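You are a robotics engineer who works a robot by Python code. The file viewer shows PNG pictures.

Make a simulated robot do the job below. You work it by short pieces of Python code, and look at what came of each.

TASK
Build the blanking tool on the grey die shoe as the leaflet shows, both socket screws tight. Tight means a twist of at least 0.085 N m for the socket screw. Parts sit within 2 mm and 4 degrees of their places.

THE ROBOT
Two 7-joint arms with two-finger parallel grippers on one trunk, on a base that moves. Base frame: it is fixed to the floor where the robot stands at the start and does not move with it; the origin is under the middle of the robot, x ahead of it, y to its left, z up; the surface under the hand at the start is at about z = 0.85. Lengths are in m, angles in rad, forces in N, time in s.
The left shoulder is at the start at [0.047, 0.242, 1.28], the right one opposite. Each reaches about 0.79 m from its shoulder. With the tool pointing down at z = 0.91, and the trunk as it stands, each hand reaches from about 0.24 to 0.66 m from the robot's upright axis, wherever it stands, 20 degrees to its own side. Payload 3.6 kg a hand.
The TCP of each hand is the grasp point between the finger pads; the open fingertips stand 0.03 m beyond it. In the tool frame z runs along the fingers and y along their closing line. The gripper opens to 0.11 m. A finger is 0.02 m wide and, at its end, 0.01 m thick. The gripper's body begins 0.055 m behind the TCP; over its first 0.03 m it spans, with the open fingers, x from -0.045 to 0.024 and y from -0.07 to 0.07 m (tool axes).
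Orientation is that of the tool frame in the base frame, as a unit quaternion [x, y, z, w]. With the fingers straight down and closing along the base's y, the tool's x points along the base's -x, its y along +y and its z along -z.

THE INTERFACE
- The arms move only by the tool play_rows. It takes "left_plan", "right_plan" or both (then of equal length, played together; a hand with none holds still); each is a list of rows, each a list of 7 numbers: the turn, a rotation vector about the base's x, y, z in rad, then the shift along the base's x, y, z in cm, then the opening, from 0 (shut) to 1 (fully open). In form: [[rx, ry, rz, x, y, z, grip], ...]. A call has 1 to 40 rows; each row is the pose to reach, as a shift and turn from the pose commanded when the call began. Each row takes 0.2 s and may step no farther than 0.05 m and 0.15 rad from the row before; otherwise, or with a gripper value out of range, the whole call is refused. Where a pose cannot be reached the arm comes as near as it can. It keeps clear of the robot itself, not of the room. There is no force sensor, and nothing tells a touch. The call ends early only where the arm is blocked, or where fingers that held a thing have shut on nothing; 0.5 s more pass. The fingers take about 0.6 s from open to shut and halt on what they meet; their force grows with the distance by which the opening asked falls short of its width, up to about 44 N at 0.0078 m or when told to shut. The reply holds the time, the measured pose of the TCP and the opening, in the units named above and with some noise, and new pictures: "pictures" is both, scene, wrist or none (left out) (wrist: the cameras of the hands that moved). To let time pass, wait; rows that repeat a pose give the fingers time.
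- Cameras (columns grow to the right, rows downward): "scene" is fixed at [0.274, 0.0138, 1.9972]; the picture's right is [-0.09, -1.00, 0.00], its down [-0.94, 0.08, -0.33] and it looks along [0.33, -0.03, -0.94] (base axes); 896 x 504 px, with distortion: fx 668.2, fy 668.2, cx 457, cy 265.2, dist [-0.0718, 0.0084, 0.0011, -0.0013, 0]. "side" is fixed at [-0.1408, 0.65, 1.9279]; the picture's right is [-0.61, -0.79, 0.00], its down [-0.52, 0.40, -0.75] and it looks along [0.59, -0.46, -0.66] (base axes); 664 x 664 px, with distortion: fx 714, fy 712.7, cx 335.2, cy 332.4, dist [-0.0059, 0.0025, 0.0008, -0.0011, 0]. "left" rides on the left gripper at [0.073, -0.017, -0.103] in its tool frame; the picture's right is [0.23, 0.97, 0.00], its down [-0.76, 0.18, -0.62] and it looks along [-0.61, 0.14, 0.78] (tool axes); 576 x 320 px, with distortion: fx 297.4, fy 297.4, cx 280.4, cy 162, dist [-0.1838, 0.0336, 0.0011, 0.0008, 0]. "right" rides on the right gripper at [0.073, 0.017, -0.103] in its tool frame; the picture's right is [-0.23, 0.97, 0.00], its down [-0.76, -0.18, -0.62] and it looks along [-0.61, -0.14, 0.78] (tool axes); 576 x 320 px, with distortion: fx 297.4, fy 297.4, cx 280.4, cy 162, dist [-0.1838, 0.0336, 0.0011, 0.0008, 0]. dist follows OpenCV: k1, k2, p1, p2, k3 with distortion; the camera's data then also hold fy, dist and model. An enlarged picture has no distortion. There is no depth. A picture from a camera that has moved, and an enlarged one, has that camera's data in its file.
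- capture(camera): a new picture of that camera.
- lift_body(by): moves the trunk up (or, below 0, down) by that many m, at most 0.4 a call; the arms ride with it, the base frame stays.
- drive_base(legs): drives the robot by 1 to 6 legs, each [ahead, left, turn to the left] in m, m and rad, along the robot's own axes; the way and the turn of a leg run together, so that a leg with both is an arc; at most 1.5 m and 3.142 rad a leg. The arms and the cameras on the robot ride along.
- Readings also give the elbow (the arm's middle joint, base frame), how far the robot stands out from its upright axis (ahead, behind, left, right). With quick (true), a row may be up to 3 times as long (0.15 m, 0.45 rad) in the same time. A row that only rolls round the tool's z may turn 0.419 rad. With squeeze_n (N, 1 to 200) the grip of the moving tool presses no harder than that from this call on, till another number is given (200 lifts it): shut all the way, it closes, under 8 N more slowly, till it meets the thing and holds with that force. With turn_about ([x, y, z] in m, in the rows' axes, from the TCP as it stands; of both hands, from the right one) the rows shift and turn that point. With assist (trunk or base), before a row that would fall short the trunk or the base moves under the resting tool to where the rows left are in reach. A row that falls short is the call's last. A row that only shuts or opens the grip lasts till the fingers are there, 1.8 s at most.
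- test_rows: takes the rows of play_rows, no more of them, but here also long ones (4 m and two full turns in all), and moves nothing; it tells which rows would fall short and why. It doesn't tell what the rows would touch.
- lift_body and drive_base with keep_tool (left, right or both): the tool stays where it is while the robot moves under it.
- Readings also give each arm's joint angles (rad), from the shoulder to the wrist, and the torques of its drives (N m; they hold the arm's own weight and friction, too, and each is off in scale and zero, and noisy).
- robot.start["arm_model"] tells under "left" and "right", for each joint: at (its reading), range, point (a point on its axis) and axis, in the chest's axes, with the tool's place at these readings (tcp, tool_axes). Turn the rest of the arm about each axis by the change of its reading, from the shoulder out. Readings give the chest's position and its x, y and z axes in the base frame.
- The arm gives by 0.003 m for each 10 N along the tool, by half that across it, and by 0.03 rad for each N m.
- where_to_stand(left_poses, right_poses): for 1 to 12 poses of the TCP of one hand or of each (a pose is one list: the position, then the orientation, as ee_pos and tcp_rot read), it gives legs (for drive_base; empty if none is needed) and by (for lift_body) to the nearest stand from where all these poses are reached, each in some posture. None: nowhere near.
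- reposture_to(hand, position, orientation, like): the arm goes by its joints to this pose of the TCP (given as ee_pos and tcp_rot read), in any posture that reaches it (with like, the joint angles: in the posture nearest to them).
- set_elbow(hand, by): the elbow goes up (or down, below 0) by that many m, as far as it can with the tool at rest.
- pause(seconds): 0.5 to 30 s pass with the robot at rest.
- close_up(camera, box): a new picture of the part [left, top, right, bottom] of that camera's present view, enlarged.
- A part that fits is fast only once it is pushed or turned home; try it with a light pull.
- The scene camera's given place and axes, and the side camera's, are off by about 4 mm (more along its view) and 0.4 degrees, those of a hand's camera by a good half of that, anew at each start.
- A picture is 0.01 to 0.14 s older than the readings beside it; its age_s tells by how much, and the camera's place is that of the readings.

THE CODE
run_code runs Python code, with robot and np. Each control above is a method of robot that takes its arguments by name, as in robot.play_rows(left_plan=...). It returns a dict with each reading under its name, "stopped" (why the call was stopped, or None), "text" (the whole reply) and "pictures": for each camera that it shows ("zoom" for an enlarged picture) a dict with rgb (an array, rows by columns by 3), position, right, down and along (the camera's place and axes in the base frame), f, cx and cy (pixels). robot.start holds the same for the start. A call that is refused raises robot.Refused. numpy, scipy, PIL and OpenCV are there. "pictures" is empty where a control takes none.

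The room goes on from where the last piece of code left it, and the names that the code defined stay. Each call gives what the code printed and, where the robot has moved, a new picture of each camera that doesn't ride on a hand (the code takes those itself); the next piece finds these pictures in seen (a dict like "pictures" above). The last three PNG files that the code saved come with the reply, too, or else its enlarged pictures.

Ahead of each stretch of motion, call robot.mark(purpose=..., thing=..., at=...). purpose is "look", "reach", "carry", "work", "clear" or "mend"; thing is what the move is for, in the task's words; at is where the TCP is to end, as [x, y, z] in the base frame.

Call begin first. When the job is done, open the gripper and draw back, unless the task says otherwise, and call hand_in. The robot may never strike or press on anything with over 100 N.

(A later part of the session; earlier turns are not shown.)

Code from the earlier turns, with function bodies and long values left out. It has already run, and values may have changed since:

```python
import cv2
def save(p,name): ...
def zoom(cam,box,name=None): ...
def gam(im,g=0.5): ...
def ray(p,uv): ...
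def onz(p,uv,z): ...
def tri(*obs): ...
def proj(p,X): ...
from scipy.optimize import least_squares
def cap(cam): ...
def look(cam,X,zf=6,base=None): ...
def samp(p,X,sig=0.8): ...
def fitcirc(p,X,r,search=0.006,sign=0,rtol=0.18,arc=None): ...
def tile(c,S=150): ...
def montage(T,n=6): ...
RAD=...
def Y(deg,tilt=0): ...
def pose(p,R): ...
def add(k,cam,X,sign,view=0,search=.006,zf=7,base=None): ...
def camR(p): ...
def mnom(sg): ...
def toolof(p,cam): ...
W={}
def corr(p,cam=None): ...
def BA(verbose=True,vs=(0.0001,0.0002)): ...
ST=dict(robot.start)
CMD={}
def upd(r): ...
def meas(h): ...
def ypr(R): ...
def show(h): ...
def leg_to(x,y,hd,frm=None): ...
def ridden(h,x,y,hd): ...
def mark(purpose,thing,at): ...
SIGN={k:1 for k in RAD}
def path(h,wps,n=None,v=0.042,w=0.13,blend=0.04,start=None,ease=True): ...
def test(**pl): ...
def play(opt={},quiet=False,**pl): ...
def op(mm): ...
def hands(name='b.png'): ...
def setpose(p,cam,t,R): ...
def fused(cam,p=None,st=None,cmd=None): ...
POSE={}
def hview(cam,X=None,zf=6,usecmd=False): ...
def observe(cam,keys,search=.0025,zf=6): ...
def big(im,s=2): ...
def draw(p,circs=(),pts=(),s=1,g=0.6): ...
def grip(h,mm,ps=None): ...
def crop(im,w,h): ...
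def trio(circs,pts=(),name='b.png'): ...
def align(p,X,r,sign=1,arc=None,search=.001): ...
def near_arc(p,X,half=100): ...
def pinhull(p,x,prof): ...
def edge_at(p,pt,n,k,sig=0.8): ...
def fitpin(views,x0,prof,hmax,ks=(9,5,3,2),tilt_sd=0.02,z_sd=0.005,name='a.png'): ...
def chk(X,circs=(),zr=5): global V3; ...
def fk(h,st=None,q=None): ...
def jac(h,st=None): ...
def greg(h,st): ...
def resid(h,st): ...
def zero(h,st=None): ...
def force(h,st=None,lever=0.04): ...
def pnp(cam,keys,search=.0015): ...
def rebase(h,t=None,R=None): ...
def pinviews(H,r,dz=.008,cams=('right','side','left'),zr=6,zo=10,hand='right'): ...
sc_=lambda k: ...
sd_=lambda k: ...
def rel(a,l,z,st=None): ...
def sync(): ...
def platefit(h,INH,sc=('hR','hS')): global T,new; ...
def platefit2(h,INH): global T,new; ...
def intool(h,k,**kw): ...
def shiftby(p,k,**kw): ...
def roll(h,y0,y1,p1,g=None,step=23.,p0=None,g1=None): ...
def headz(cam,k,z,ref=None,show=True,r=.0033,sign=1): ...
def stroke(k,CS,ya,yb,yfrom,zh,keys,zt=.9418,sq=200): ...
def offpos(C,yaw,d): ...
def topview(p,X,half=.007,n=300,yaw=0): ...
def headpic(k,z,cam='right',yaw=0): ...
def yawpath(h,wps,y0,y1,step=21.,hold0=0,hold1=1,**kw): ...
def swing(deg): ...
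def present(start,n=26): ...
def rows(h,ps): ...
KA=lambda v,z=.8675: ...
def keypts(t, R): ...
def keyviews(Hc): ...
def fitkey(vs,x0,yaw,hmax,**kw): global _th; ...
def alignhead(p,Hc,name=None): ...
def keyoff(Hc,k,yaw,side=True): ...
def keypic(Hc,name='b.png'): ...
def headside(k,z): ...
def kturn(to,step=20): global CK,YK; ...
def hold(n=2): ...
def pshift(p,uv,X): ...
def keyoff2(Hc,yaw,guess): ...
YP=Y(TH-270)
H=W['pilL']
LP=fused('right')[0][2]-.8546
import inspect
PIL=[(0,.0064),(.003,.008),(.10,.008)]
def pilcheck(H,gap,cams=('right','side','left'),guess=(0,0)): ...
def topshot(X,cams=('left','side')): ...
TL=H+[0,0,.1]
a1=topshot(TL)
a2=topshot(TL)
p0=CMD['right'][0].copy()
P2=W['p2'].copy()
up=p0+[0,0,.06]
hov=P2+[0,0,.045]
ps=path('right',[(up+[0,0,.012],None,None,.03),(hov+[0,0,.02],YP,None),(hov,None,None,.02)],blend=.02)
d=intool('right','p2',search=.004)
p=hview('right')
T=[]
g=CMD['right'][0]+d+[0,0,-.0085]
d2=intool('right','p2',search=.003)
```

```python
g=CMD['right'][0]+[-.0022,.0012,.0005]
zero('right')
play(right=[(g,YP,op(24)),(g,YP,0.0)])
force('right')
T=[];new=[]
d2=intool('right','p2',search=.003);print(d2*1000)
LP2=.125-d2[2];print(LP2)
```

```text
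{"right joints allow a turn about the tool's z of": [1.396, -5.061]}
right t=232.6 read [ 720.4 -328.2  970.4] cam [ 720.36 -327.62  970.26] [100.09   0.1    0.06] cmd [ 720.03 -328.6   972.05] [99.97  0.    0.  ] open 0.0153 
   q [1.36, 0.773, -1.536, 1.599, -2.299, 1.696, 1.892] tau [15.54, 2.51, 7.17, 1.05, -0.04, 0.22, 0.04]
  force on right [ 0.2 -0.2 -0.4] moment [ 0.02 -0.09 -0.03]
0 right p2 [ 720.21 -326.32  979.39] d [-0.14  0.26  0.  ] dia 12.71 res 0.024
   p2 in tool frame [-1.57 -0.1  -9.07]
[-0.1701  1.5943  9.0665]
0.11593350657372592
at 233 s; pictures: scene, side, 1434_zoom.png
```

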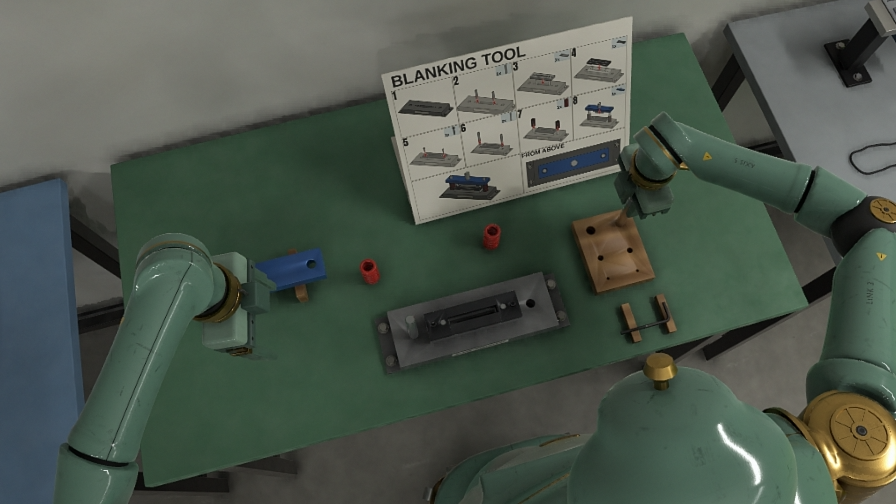

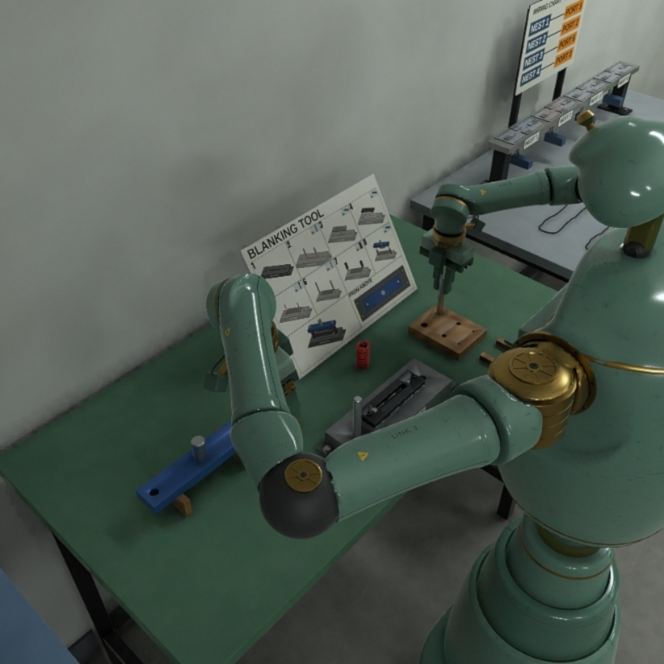

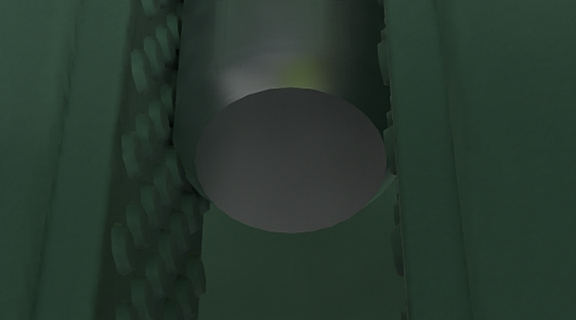

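```python
H=W['pilR'].copy();LP=LP2
OFFS={}
for c in('scene','side'):
    p=hview(c,H,10);q=align(p,H,.008,search=.002);OFFS[c]=q['position']-p['position']
p0=CMD['right'][0].copy()
tg=H-[d2[0],d2[1],0]+[0,0,LP]
mark('carry','second guide pillar',tg+[0,0,-.025])
ps=path('right',[(p0+[0,0,.04],None,None,.018),(p0+[0,0,.085],None,None,.035),(tg+[0.001,-.002,.055],None,None),(tg+[0.001,-.002,.011],None,None,.02)],blend=.025)
play(right=ps)
vs=[hview(c,H+[0,0,.008],6 if c=='right' else 10) for c in('right','side','scene')]
save(np.hstack([crop(draw(p,[(H,.008)],s=2),440,600) for p in vs]),'a.png');print(POSE['right'][0]*1000)
```

```text
align scene [0.05 0.02 0.  ] dia 16.13 res 0.026
align side [ 0.1 -0.   0. ] dia 16.02 res 0.045
{"right joints allow a turn about the tool's z of": [0.873, -5.76]}
right t=235.5 read [ 585.4 -145.7 1005.9] cam [ 584.83 -146.03 1006.82] [100.     0.01   0.24] cmd [ 583.11 -147.38 1007.37] [99.97  0.    0.  ] open 0.0153 
   q [1.377, 0.38, -1.541, 1.871, -2.447, 1.922, 2.433] tau [14.81, 0.73, 7.47, 1.19, -0.08, 0.02, 0.0]
[ 585.117  -145.8635 1006.3584]
at 235 s; pictures: scene, side, a.png
```

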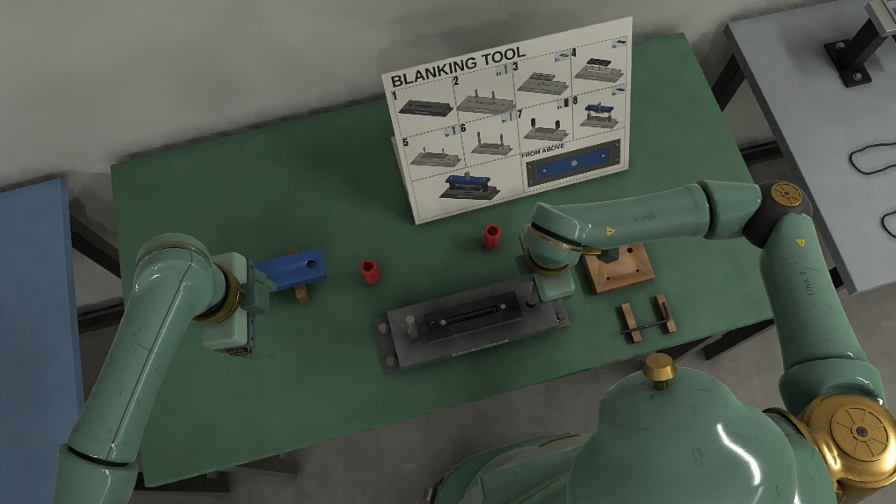

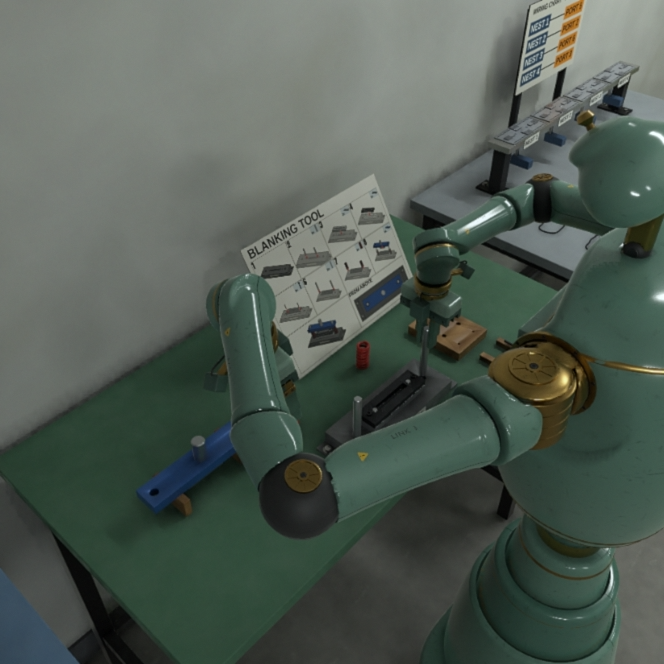

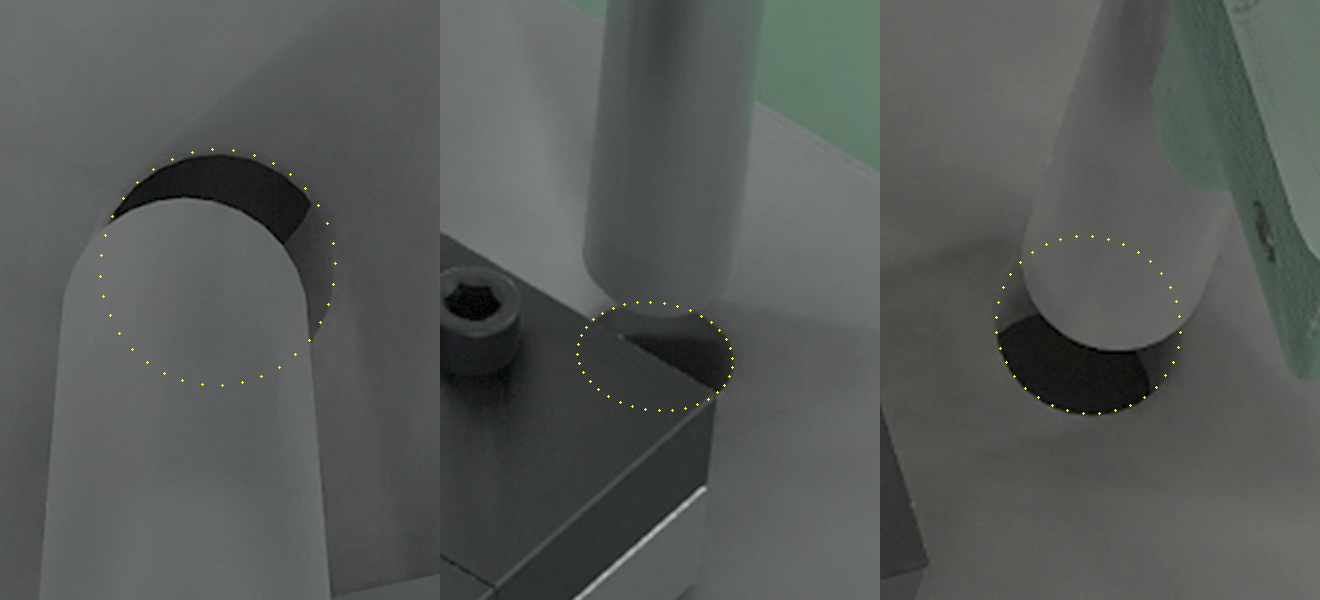

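```python
a_=near_arc(vs[0],H,60);q=align(vs[0],H,.008,arc=(a_[0]-25,a_[1]-25),search=.0015);q2=align(vs[0],H,.008,arc=(a_[0]+15,a_[1]+15),search=.0015)
OFFS['right']=q['position']-vs[0]['position']
def off(p): q=dict(p);q['position']=p['position']+OFFS.get(p['cam'],0);return q
v3=[off(p) for p in vs]
x=fitpin(v3,H+[.003,-.0005,.010],PIL,[.03]*3,tilt_sd=.005)
w3=[off(hview('right',H+[0,0,.03],2.5)),off(hview('side',H+[0,0,.045],6))]
x=fitpin(v3+w3,x,PIL,[.03]*3+[.08]*2,ks=(4,3,2),name=None);print((x[:3]-H)*1000)
```

```text
align right [-0.16 -0.32  0.  ] dia 15.99 res 0.023
align right [-0.19 -0.43  0.  ] dia 16.2 res 0.026
pin tip [ 584.08 -145.03  889.88] lean deg [0.33 0.18] res px 0.25
pin tip [ 584.07 -145.04  889.9 ] lean deg [0.38 0.18] res px 0.25
[ 2.1276 -1.2561  9.4726]
at 235 s; pictures: a.png
```

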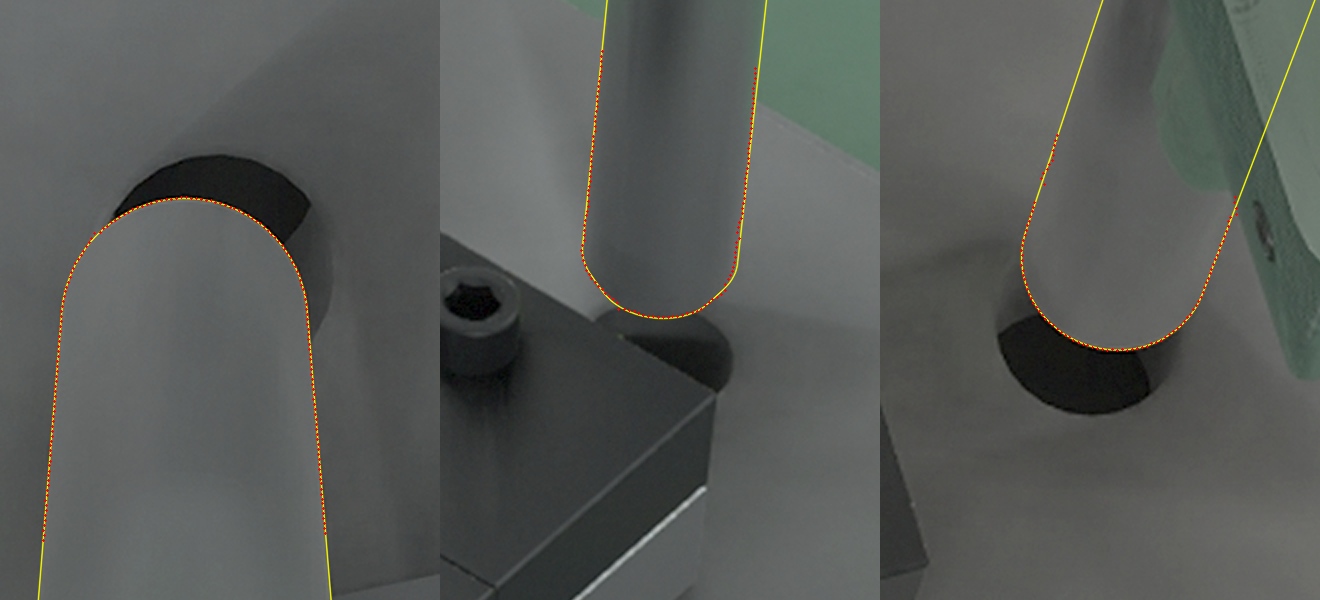

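```python
d=H+[0,0,.002]-x[:3];d[:2]*=.9
play(right=path('right',[(CMD['right'][0]+d,None,None,.006)]))
x,vs=pilcheck(H,.002,cams=('right','side','scene'));zero('right');print(POSE['right'][0]*1000)
```

```text
{"right joints allow a turn about the tool's z of": [0.873, -5.76]}
right t=236.3 read [ 581.7 -145.9  997.5] cam [ 582.47 -145.66  999.53] [100.04  -0.1    0.34] cmd [ 581.2  -146.25  999.89] [99.97  0.    0.  ] open 0.0153 
   q [1.363, 0.377, -1.548, 1.871, -2.459, 1.911, 2.443] tau [15.13, 0.01, 7.58, 1.08, -0.12, 0.03, 0.01]
pin tip [ 580.99 -144.95  882.32] lean deg [0.37 1.06] res px 0.39
off [-0.95 -1.17  1.89]
[ 582.0858 -145.7804  998.5145]
at 236 s; pictures: scene, side, a.png
```

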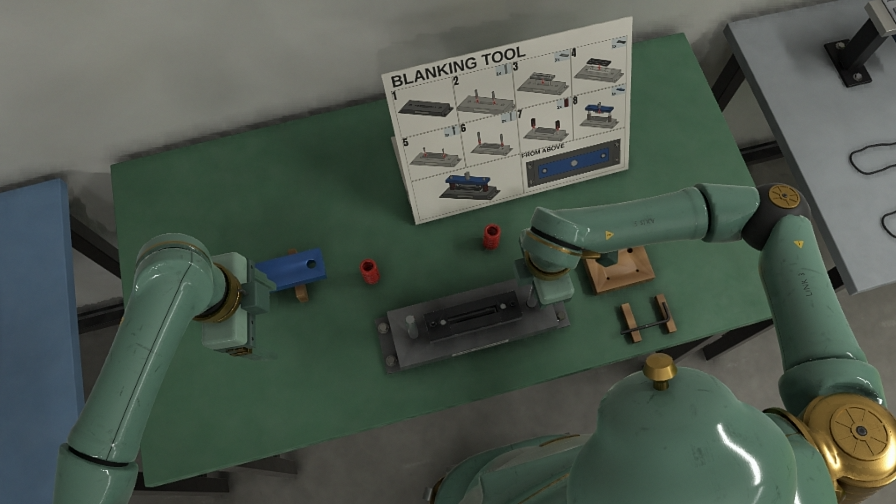

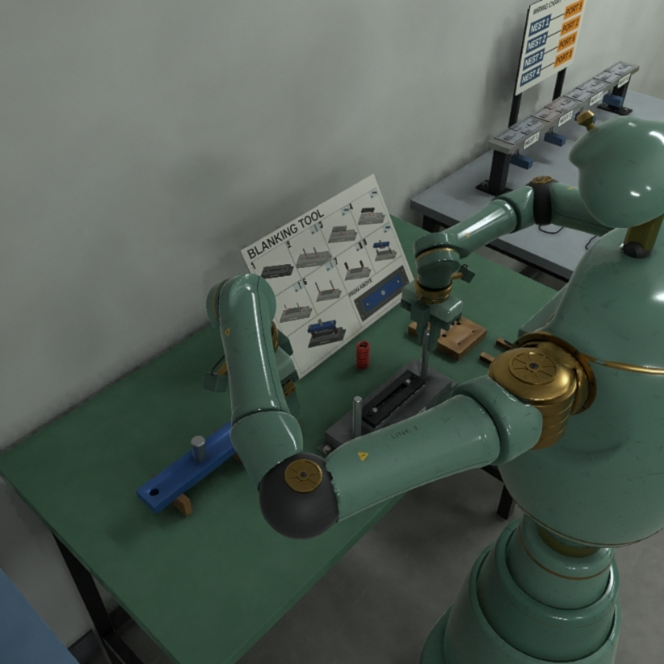

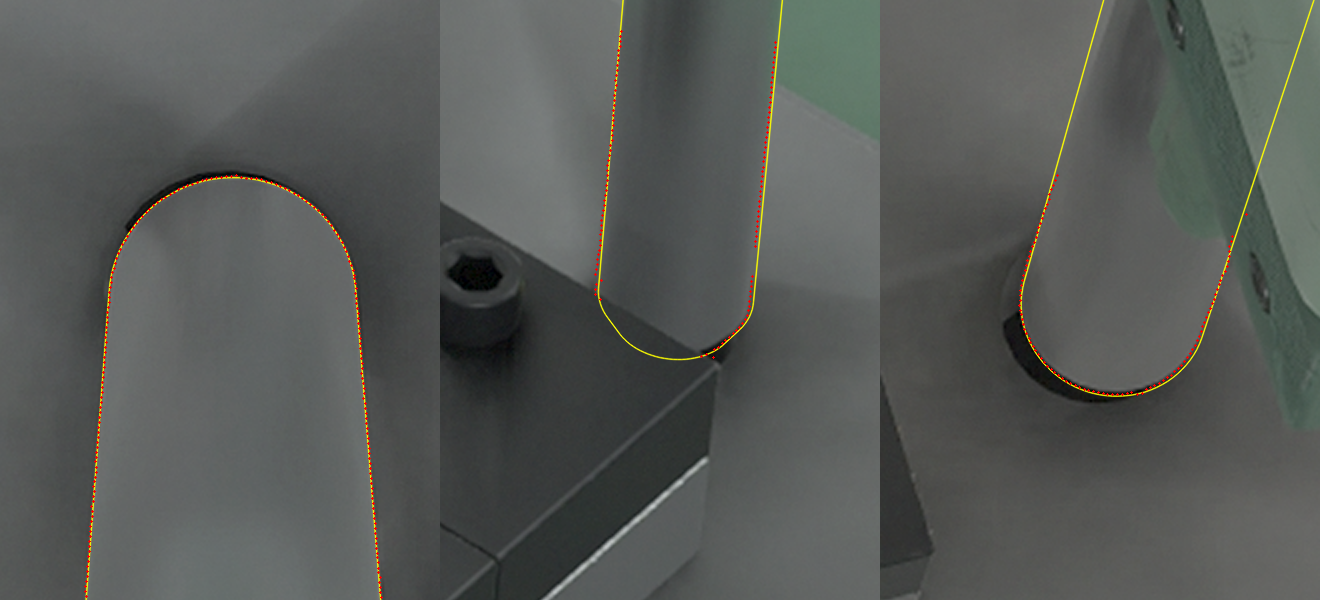

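```python
p0=CMD['right'][0].copy()
p1=p0+[.0006,.0010,-.0015];p2=p1+[0,0,-.0105]
play(right=path('right',[(p1,None,None,.003),(p2,None,None,.005)],blend=0))
w=force('right');p=hview('right');print(POSE['right'][0]*1000, 'depth', (H[2]+LP-POSE['right'][0][2])*1000)
```

```text
{"right joints allow a turn about the tool's z of": [0.873, -5.76]}
right t=237.5 read [ 581.8 -145.   986.3] cam [ 582.55 -144.96  988.  ] [100.01   0.04   0.17] cmd [ 581.8  -145.25  987.89] [99.97  0.    0.  ] open 0.0153 
   q [1.34, 0.372, -1.559, 1.854, -2.475, 1.89, 2.445] tau [15.5, 0.72, 7.54, 1.19, -0.63, -0.16, 0.07]
  force on right [-0.8  0.7  0.4] moment [-0.14  0.31  0.05]
[ 582.1743 -144.9797  987.1487] depth 9.216557076382358
at 237 s; pictures: scene, side
```

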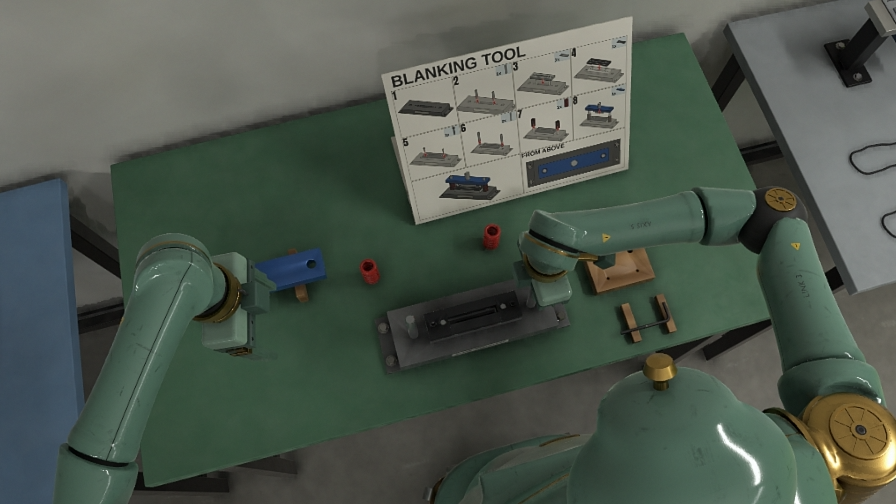

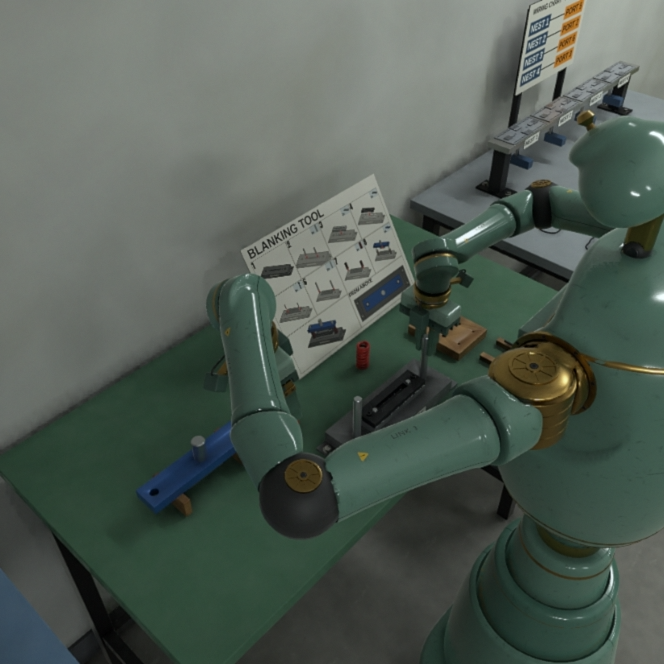

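```python
mark('work','second guide pillar',tg+[0,0,-.025])
p0=CMD['right'][0].copy()
p1=p0+[0,-.0002,-.0145];p2=p1+[0,0,-.0085]
play(right=path('right',[(p1,None,None,.006),(p2,None,None,.003)],blend=0))
w=force('right');p=hview('right');dep=(H[2]+LP-POSE['right'][0][2])*1000;print(POSE['right'][0]*1000, 'depth', dep)
a1=topshot(W['ptR'])
if dep>24:
    play(right=path('right',[(p2+[0,0,.009],None,None,.005)],blend=0))
    force('right');p=hview('right');print(POSE['right'][0]*1000, 'depth', (H[2]+LP-POSE['right'][0][2])*1000)
a2=topshot(W['ptR'])
save(np.hstack([crop(big(gam(p['rgb'],.6)),330,500) for p in (a1[0],a2[0],a1[1],a2[1])]),'a.png')
SR=np.array([.7107,-.090,.910]);SL=np.array([.6647,.1296,.910])
sv={(c,k):hview(c,X+[0,0,-.03],8) for c in('scene','side') for k,X in(('R',SR),('L',SL))}
save(np.hstack([crop(big(gam(p['rgb'],.6)),420,760) for p in sv.values()]),'b.png')
```

```text
{"right joints allow a turn about the tool's z of": [0.698, -5.76]}
right t=239.1 read [ 582.4 -144.2  971.5] cam [ 581.74 -144.92  972.29] [99.98 -0.05  0.24] cmd [ 581.8  -145.45  964.89] [99.97  0.    0.  ] open 0.0153 
   q [1.309, 0.368, -1.571, 1.833, -2.494, 1.861, 2.445] tau [9.6, 1.59, 3.07, -1.06, -0.97, -0.52, -0.01]
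  force on right [-3.2 -0.9 18.2] moment [-0.05  0.07 -0.02]
[ 582.0699 -144.5607  971.8971] depth 24.46821495242435
{"right joints allow a turn about the tool's z of": [0.698, -5.76]}
right t=240.2 read [ 583. -145.  973.] cam [ 582.09 -144.32  972.92] [100.01   0.02   0.16] cmd [ 581.8  -145.45  973.89] [99.97  0.    0.  ] open 0.0153 
   q [1.312, 0.368, -1.571, 1.838, -2.494, 1.866, 2.449] tau [16.06, 0.92, 7.81, 1.63, -0.57, -0.13, 0.06]
  force on right [-0.6  1.3 -1.2] moment [-0.27  0.31  0.04]
[ 582.5434 -144.6618  972.9625] depth 23.4028008783026
at 240 s; pictures: scene, side, a.png, b.png
```

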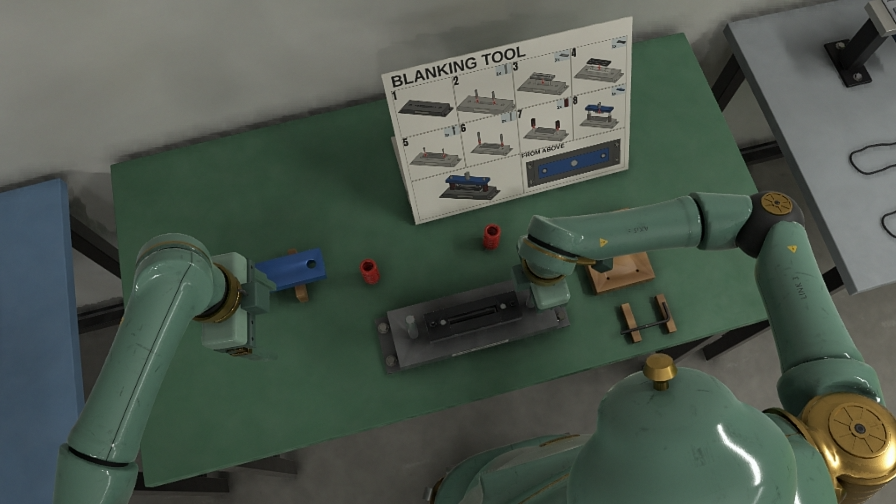

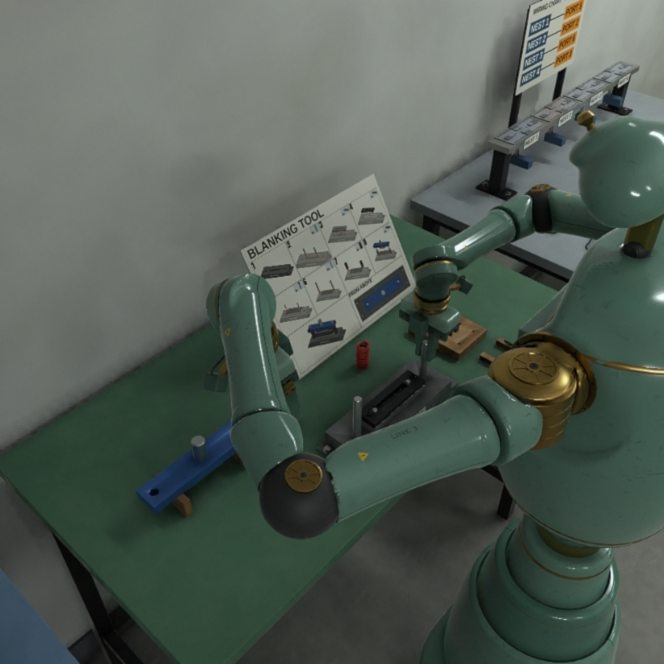

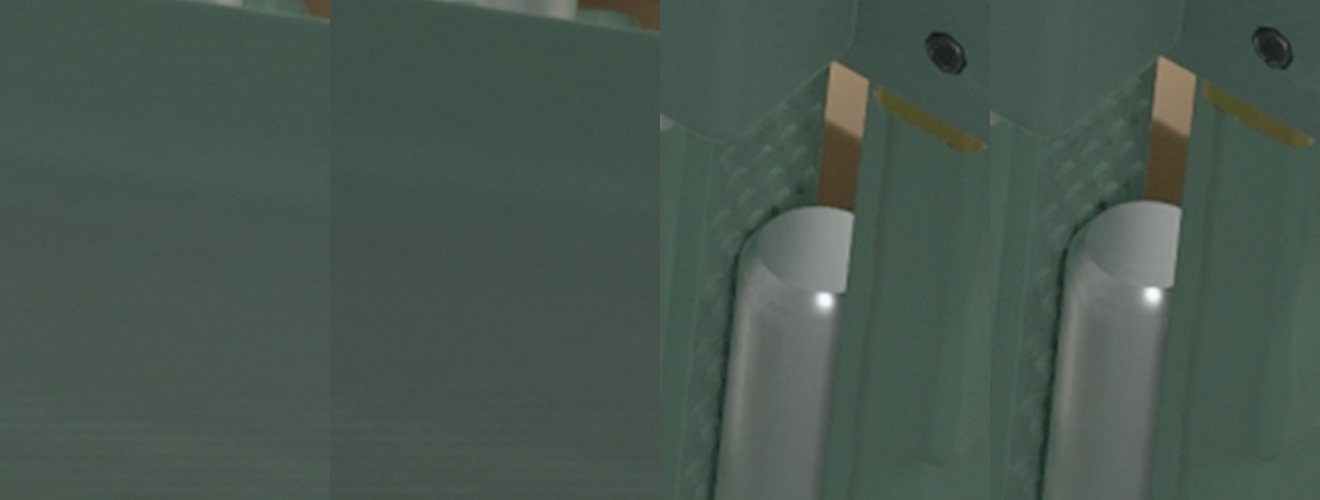

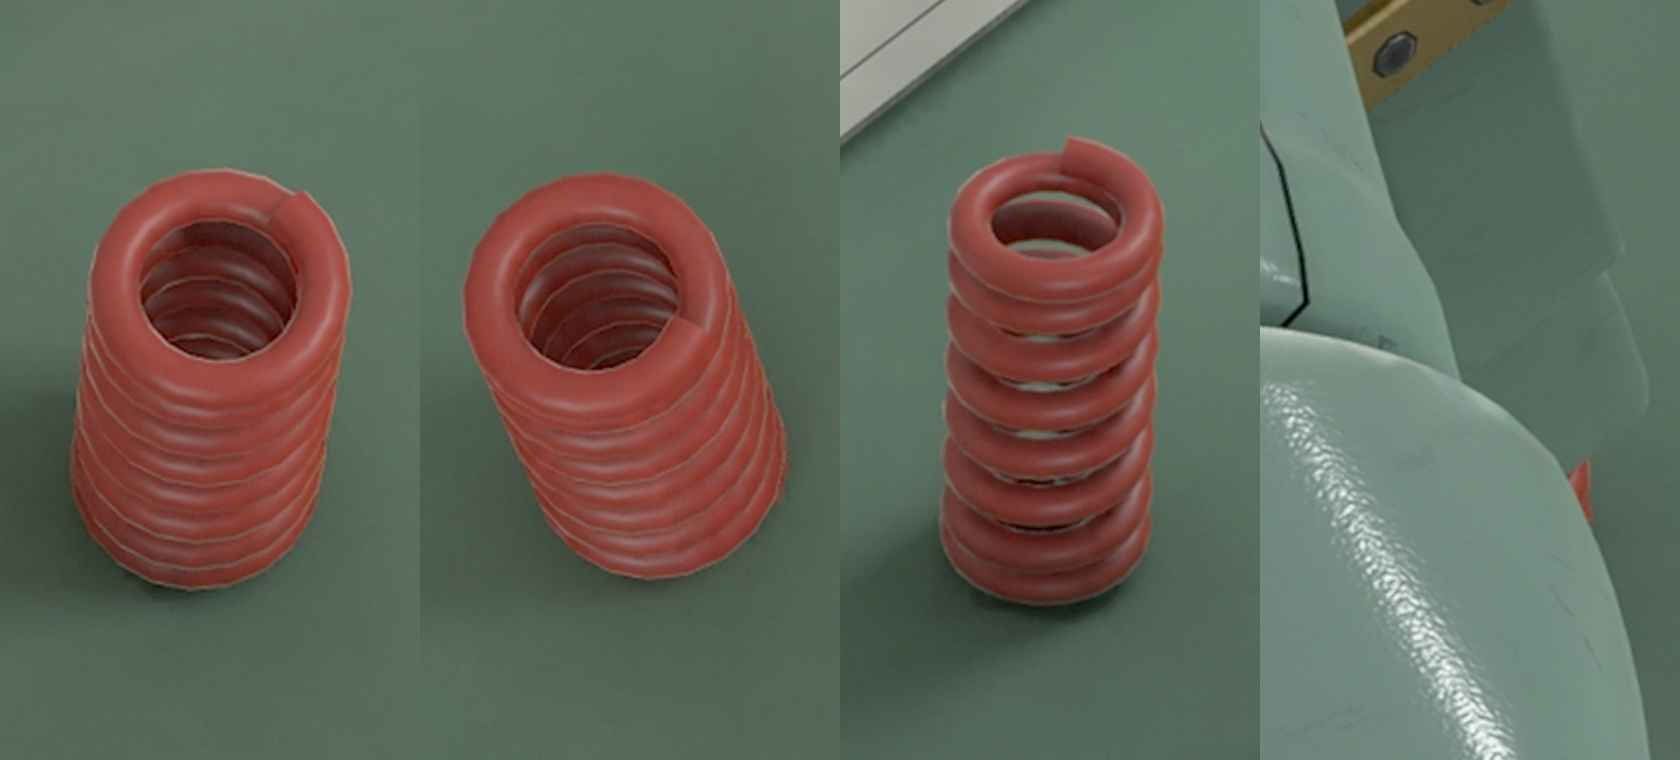

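```python
def redmask(p):
    a=p['rgb'].astype(float);return (a[...,0]-a[...,1])/(a.sum(-1)+20)
def redcontour(p,X,thr=.12):
    m=cv2.resize(redmask(p),None,fx=2,fy=2,interpolation=cv2.INTER_LINEAR)>thr
    cs,_=cv2.findContours(m.astype(np.uint8),cv2.RETR_EXTERNAL,cv2.CHAIN_APPROX_NONE);c=max(cs,key=cv2.contourArea)
    h=cv2.convexHull(c)[:,0].astype(float);h=np.vstack([h,h[:1]]);L=np.r_[0,np.cumsum(np.linalg.norm(np.diff(h,axis=0),axis=1))];s=np.arange(0,L[-1],4)
    return (np.c_[np.interp(s,L,h[:,0]),np.interp(s,L,h[:,1])]+.5)/2-.5
def sprof(R,h,w=.003): 
    a=np.linspace(0,np.pi/2,4);return [(w-w*np.cos(t),R-w+w*np.sin(t)) for t in a]+[(h-w+w*np.cos(t),R-w+w*np.sin(t)) for t in a]
E={k:redcontour(sv[k],None) for k in (('scene','R'),('side','R'),('scene','L'))}
def f(y):
    out=[]
    for k,e in E.items():
        xy=y[:2] if k[1]=='R' else y[2:4]
        out.append((np.c_[e,np.ones(len(e))]@pinhull(sv[k],np.r_[xy,y[6],0,0],sprof(y[4],y[5]))[1].equations.T).max(1))
    return np.concatenate(out)
o=least_squares(f,np.r_[SR[:2],SL[:2],.0148,.062,.8485],x_scale=1e-3,loss='soft_l1');print(o.x*1000,np.median(abs(o.fun)))
ims=[]
for k,e in E.items():
    p=sv[k];xy=o.x[:2] if k[1]=='R' else o.x[2:4];im=big(gam(p['rgb'],.6)).copy();uv,Hh,_=pinhull(p,np.r_[xy,o.x[6],0,0],sprof(o.x[4],o.x[5]))
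    cv2.polylines(im,[np.round(((uv[Hh.vertices]+.5)*2-.5)*8).astype(np.int32)],True,(255,255,0),1,cv2.LINE_AA,3);ims.append(crop(im,420,600))
save(np.hstack(ims),'a.png')
print(ST['left_joint_pos'] if 'left_joint_pos' in ST else [k for k in ST])
```

```text
[709.8567 -89.6205 664.3393 130.0424  14.2785  60.8816 851.3773] 0.46292848865300584
['stopped', 'text', 'time', 'left_ee_pos', 'left_tcp_rot', 'left_opening', 'left_joint angles', 'left_joint torques', 'left_elbow', 'right_ee_pos', 'right_tcp_rot', 'right_opening', 'right_joint angles', 'right_joint torques', 'right_elbow', 'trunk travel left (down, up)', 'robot x, y, heading', 'stands out', 'chest position', 'chest axes', 'pictures', 'arm_model', "left joints allow a turn about the tool's z of", "right joints allow a turn about the tool's z of"]
at 240 s; pictures: a.png
```

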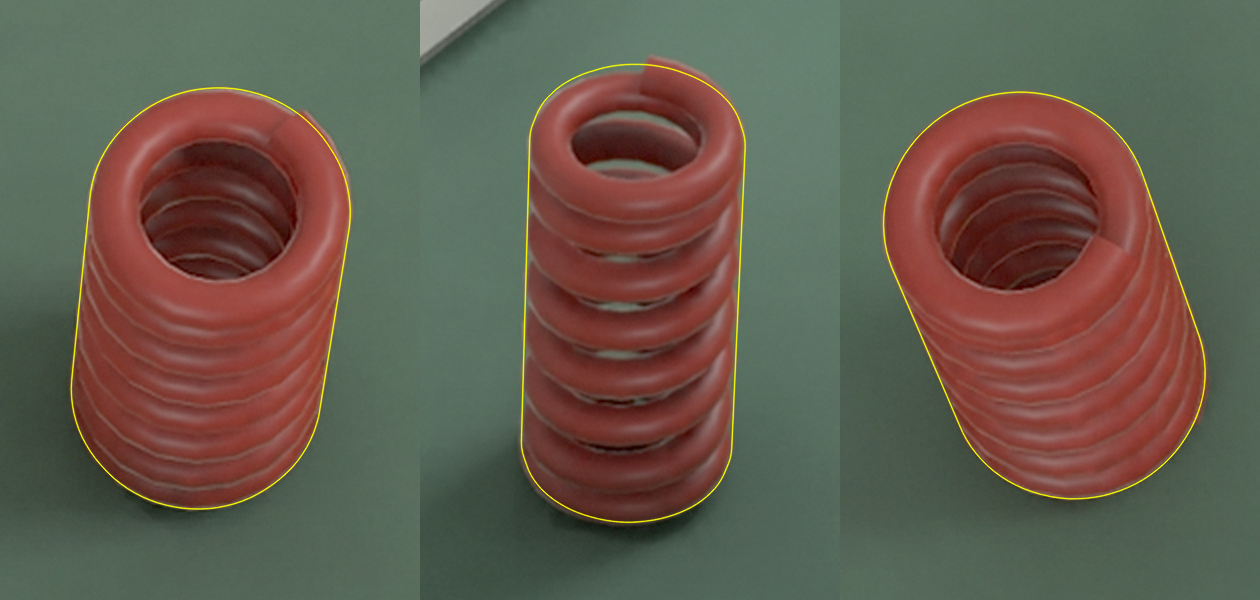

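```python
SPR=sprof(o.x[4],o.x[5]);SZ0=o.x[6];SH=o.x[5]
SR=np.r_[o.x[:2],SZ0+SH];SL=np.r_[o.x[2:4],SZ0+SH]
p0=CMD['right'][0].copy()
play(right=path('right',[(p0+[0,0,-.005],None,None,.005)]),quiet=True);force('right')
p0=CMD['right'][0].copy();up=p0+[0,0,.07]
mark('clear','second guide pillar',up)
play(right=[(p0+[0,0,.003],YP,op(22)),(p0+[0,0,.003],YP,op(46))],quiet=True)
mark('reach','right spring',SR+[0,0,-.003])
hov=SR+[-.001,-.002,.047]
mid=up+(hov-up)*[.75,.75,0.1]
ps=path('right',[(up,None,op(50),.03),(mid,None,None),(hov,None,None,.025)],blend=.02)
print(np.array([q[0] for q in ps]).round(3))
test(right=ps)
play(right=ps)
def fitspring(views,x0,free=(0,1),name='a.png',keep=None):
    Es=[redcontour(p,None) for p in views];x0=np.r_[x0,0,0][:5].astype(float);free=list(free)
    def mk(y): x=x0.copy();x[free]=y;return x
    def f(y): return np.concatenate([(np.c_[e,np.ones(len(e))]@pinhull(p,mk(y),SPR)[1].equations.T).max(1) for p,e in zip(views,Es)])
    y=x0[free]
    for fs in(6,2,1): oo=least_squares(f,y,x_scale=np.array([1e-3]*3+[.02]*2)[free],loss='cauchy',f_scale=fs);y=oo.x
    x=mk(y);ims=[]
    for p,e in zip(views,Es):
        im=big(gam(p['rgb'],.6)).copy();uv,Hh,_=pinhull(p,x,SPR)
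        cv2.polylines(im,[np.round(((uv[Hh.vertices]+.5)*2-.5)*8).astype(np.int32)],True,(255,255,0),1,cv2.LINE_AA,3);ims.append(crop(im,440,620))
    if name: save(np.hstack(ims),name)
    print('spring foot',(x[:3]*1000).round(2),'lean',np.degrees(x[3:]).round(2),'res',np.median(abs(oo.fun)).round(2));return x
p=hview('right',SR+[0,0,-.025],3)
xs=fitspring([p],SR-[0,0,SH]);d=xs[:3]+[0,0,SH]-POSE['right'][0];print(d*1000)
T=[];new=[]
cs=[observe(c,['ptR'])[0] for c in ('scene','side')]
```

```text
{"right joints allow a turn about the tool's z of": [0.698, -5.76]}
  force on right [-0.4 -0.4  5.8] moment [-0.03  0.35  0.05]
{"right joints allow a turn about the tool's z of": [0.698, -5.76]}
[[ 0.582 -0.145  0.986]
 [ 0.582 -0.145  1.014]
 [ 0.596 -0.14   1.037]
 [ 0.632 -0.124  1.035]
 [ 0.668 -0.109  1.03 ]
 [ 0.685 -0.102  1.012]
 [ 0.695 -0.098  0.991]
 [ 0.704 -0.094  0.97 ]
 [ 0.709 -0.092  0.959]]
9 rows: every row is in reach
{"right joints allow a turn about the tool's z of": [1.047, -5.061]}
right t=243.5 read [712.  -88.3 958.8] cam [711.19 -88.54 960.21] [99.98  0.02  0.23] cmd [708.86 -91.62 959.26] [99.97  0.    0.  ] open 0.0501 
   q [1.363, 0.077, -1.541, 1.075, -2.358, 1.74, 2.042] tau [17.09, 0.29, 6.13, 1.13, -0.25, 0.03, 0.08]
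spring foot [710.37 -87.97 851.38] lean [0. 0.] res 0.33
[ -1.2234   0.4487 -47.2442]
0 scene ptR [ 582.03 -143.47  980.43] d [0.08 0.31 0.  ] dia 12.81 res 0.13
1 side ptR [ 581.99 -143.61  980.43] d [0.05 0.18 0.  ] dia 12.99 res 0.083
at 244 s; pictures: scene, side, a.png
```

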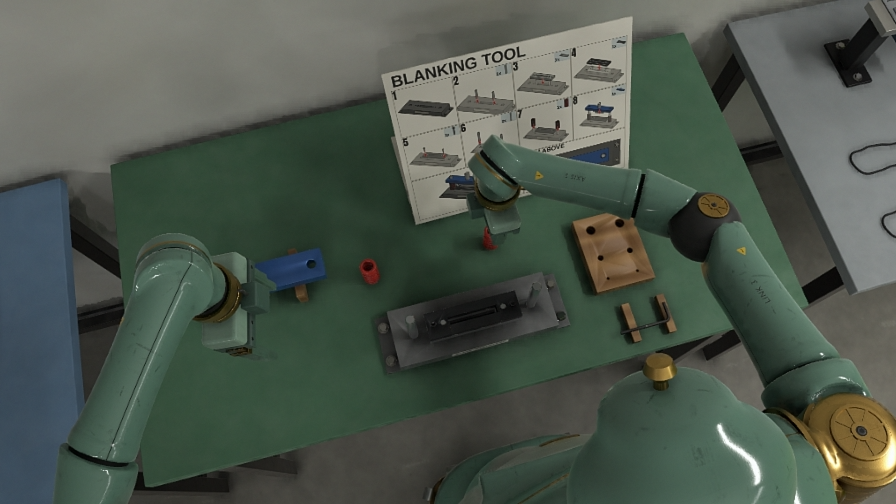

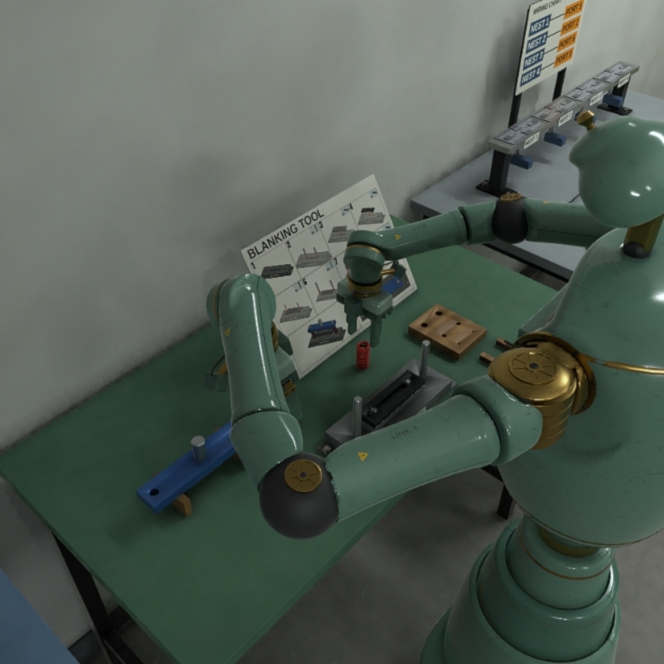

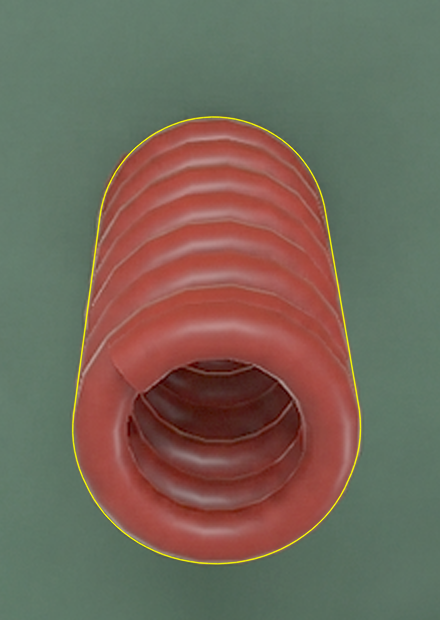

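```python
W['ptR']=np.array([.58201,-.14354,.98043]);W['ptL']=np.array([.54615,.06122,.98044])
g=CMD['right'][0]+[-.0022,-.0003,d[2]-.003]
play(right=path('right',[(g+[0,0,.035],None,None,.02),(g,None,op(42),.02)],blend=.008))
p=hview('right',SR+[0,0,-.02],2.2)
xs=fitspring([p],SR-[0,0,SH]);d=xs[:3]+[0,0,SH]-POSE['right'][0];print(d*1000)
```

```text
{"right joints allow a turn about the tool's z of": [1.047, -5.236]}
right t=244.7 read [706.6 -90.7 909.8] cam [707.08 -90.73 909.84] [100.09   0.08   0.16] cmd [706.66 -91.92 909.01] [99.97  0.    0.  ] open 0.0437 
   q [1.269, 0.049, -1.553, 0.995, -2.382, 1.641, 2.051] tau [16.78, -0.57, 5.67, 1.43, -0.22, 0.02, 0.07]
spring foot [710.61 -88.7  851.38] lean [0. 0.] res 0.31
[3.7723 2.0145 2.4365]
at 245 s; pictures: scene, side, a.png
```

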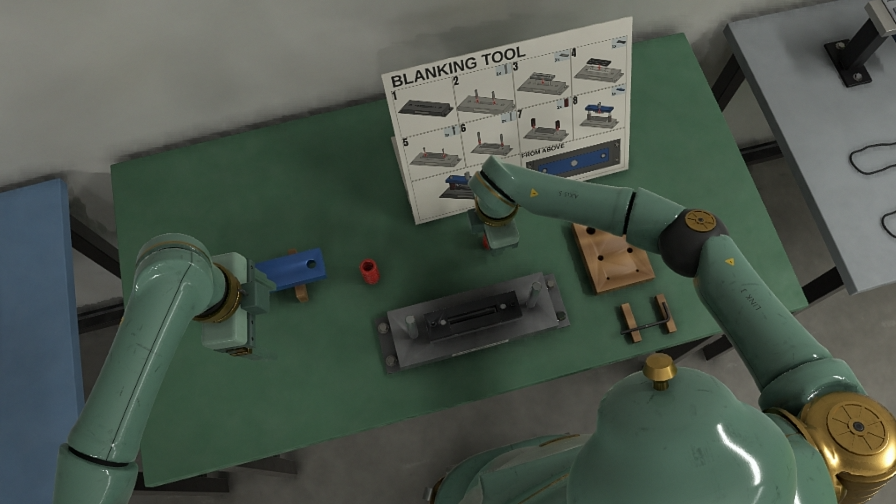

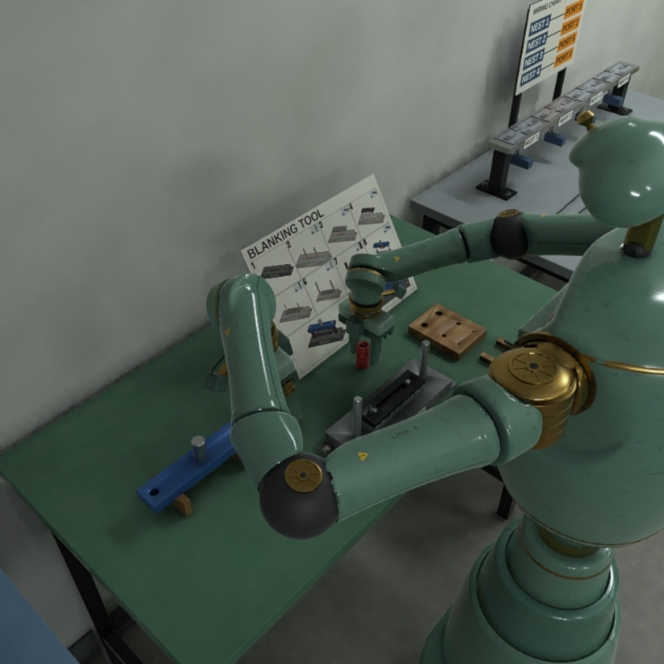

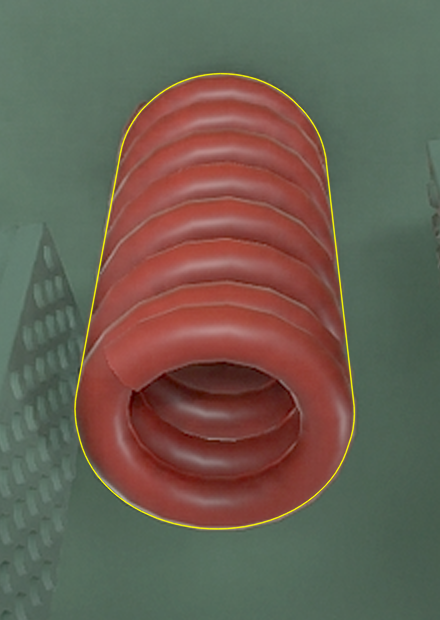

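```python
g=CMD['right'][0]+[.0034,.0018,0]
zero('right')
play(right=[(g,YP,op(40)),(g,YP,0.0)],opt=dict(squeeze_n=30))
force('right')
p=hview('right',SR+[0,0,-.02],2.2)
xs=fitspring([p],SR-[0,0,SH]);d=xs[:3]+[0,0,SH]-POSE['right'][0];print(d*1000)
FOOT=xs[:3]-POSE['right'][0];print(FOOT)
```

```text
{"right joints allow a turn about the tool's z of": [1.047, -5.061]}
right t=245.5 read [710.7 -90.5 908.2] cam [709.54 -88.74 908.53] [100.13   0.06   0.32] cmd [710.06 -90.12 909.01] [99.97  0.    0.  ] open 0.0274 
   q [1.271, 0.031, -1.55, 0.955, -2.374, 1.637, 2.026] tau [16.48, -1.02, 5.19, 1.03, -0.32, -0.09, 0.05]
  force on right [-0.7 -0.8  1.6] moment [ 0.16 -0.04 -0.02]
spring foot [710.16 -89.59 851.38] lean [0. 0.] res 0.88
[0.0429 0.0265 3.8962]
[ 0.     0.    -0.057]
at 246 s; pictures: scene, side, a.png
```

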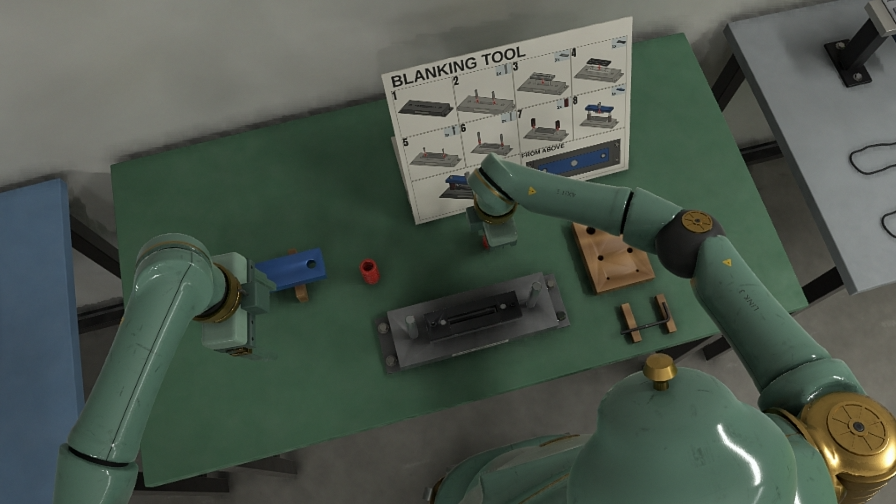

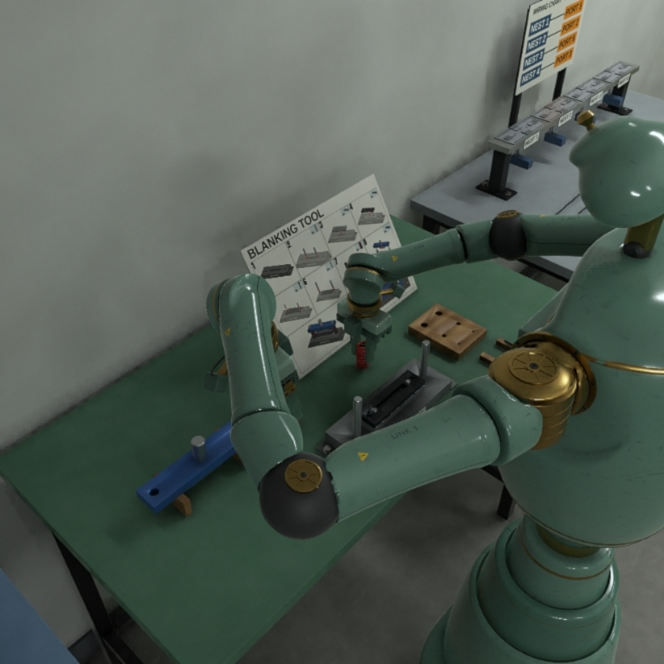

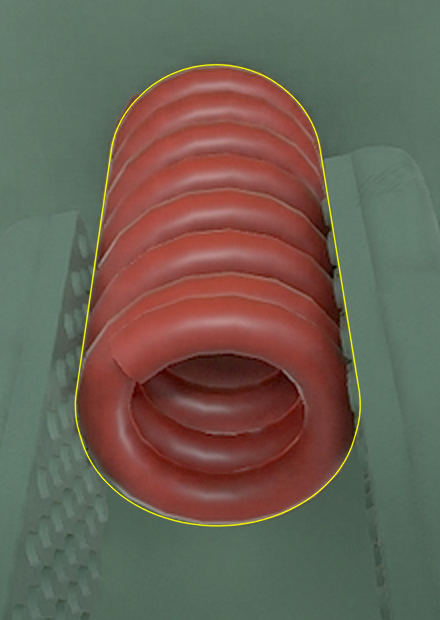

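```python
PT=W['ptR'];p0=CMD['right'][0].copy();ZG=POSE['right'][0][2]
mark('carry','right spring',[PT[0],PT[1],ZG+.031])
hov=np.r_[PT[:2]+[-.0005,-.001],1.049]
ps=path('right',[(p0+[0,0,.04],None,None,.025),(np.r_[p0[:2]*.65+hov[:2]*.35,1.075],None,None),(hov+[0,0,.022],None,None),(hov,None,None,.015)],blend=.04)
print(np.array([q[0] for q in ps]).round(3))
play(right=ps)
vs=[hview('right',PT+[0,0,.02],2.5),hview('side',PT+[0,0,.02],8),hview('scene',PT+[0,0,.02],8)]
save(np.hstack([crop(draw(p,[(PT,.0065)],s=2),440,620) for p in vs]),'a.png');print(POSE['right'][0]*1000)
```

```text
[[ 0.71  -0.09   0.92 ]
 [ 0.709 -0.09   0.942]
 [ 0.701 -0.094  0.974]
 [ 0.689 -0.099  1.009]
 [ 0.676 -0.105  1.044]
 [ 0.651 -0.115  1.07 ]
 [ 0.617 -0.129  1.073]
 [ 0.584 -0.144  1.069]
 [ 0.582 -0.145  1.056]
 [ 0.582 -0.145  1.049]]
{"right joints allow a turn about the tool's z of": [0.873, -5.585]}
right t=248.1 read [ 585.5 -144.4 1047.8] cam [ 584.29 -143.92 1048.59] [99.98  0.15  0.08] cmd [ 581.51 -144.54 1049.  ] [99.97  0.    0.  ] open 0.0274 
   q [1.473, 0.374, -1.515, 1.897, -2.375, 1.979, 2.433] tau [14.8, 0.22, 7.26, 0.79, -0.18, 0.12, 0.06]
[ 584.8932 -144.1603 1048.1946]
at 248 s; pictures: scene, side, a.png
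```

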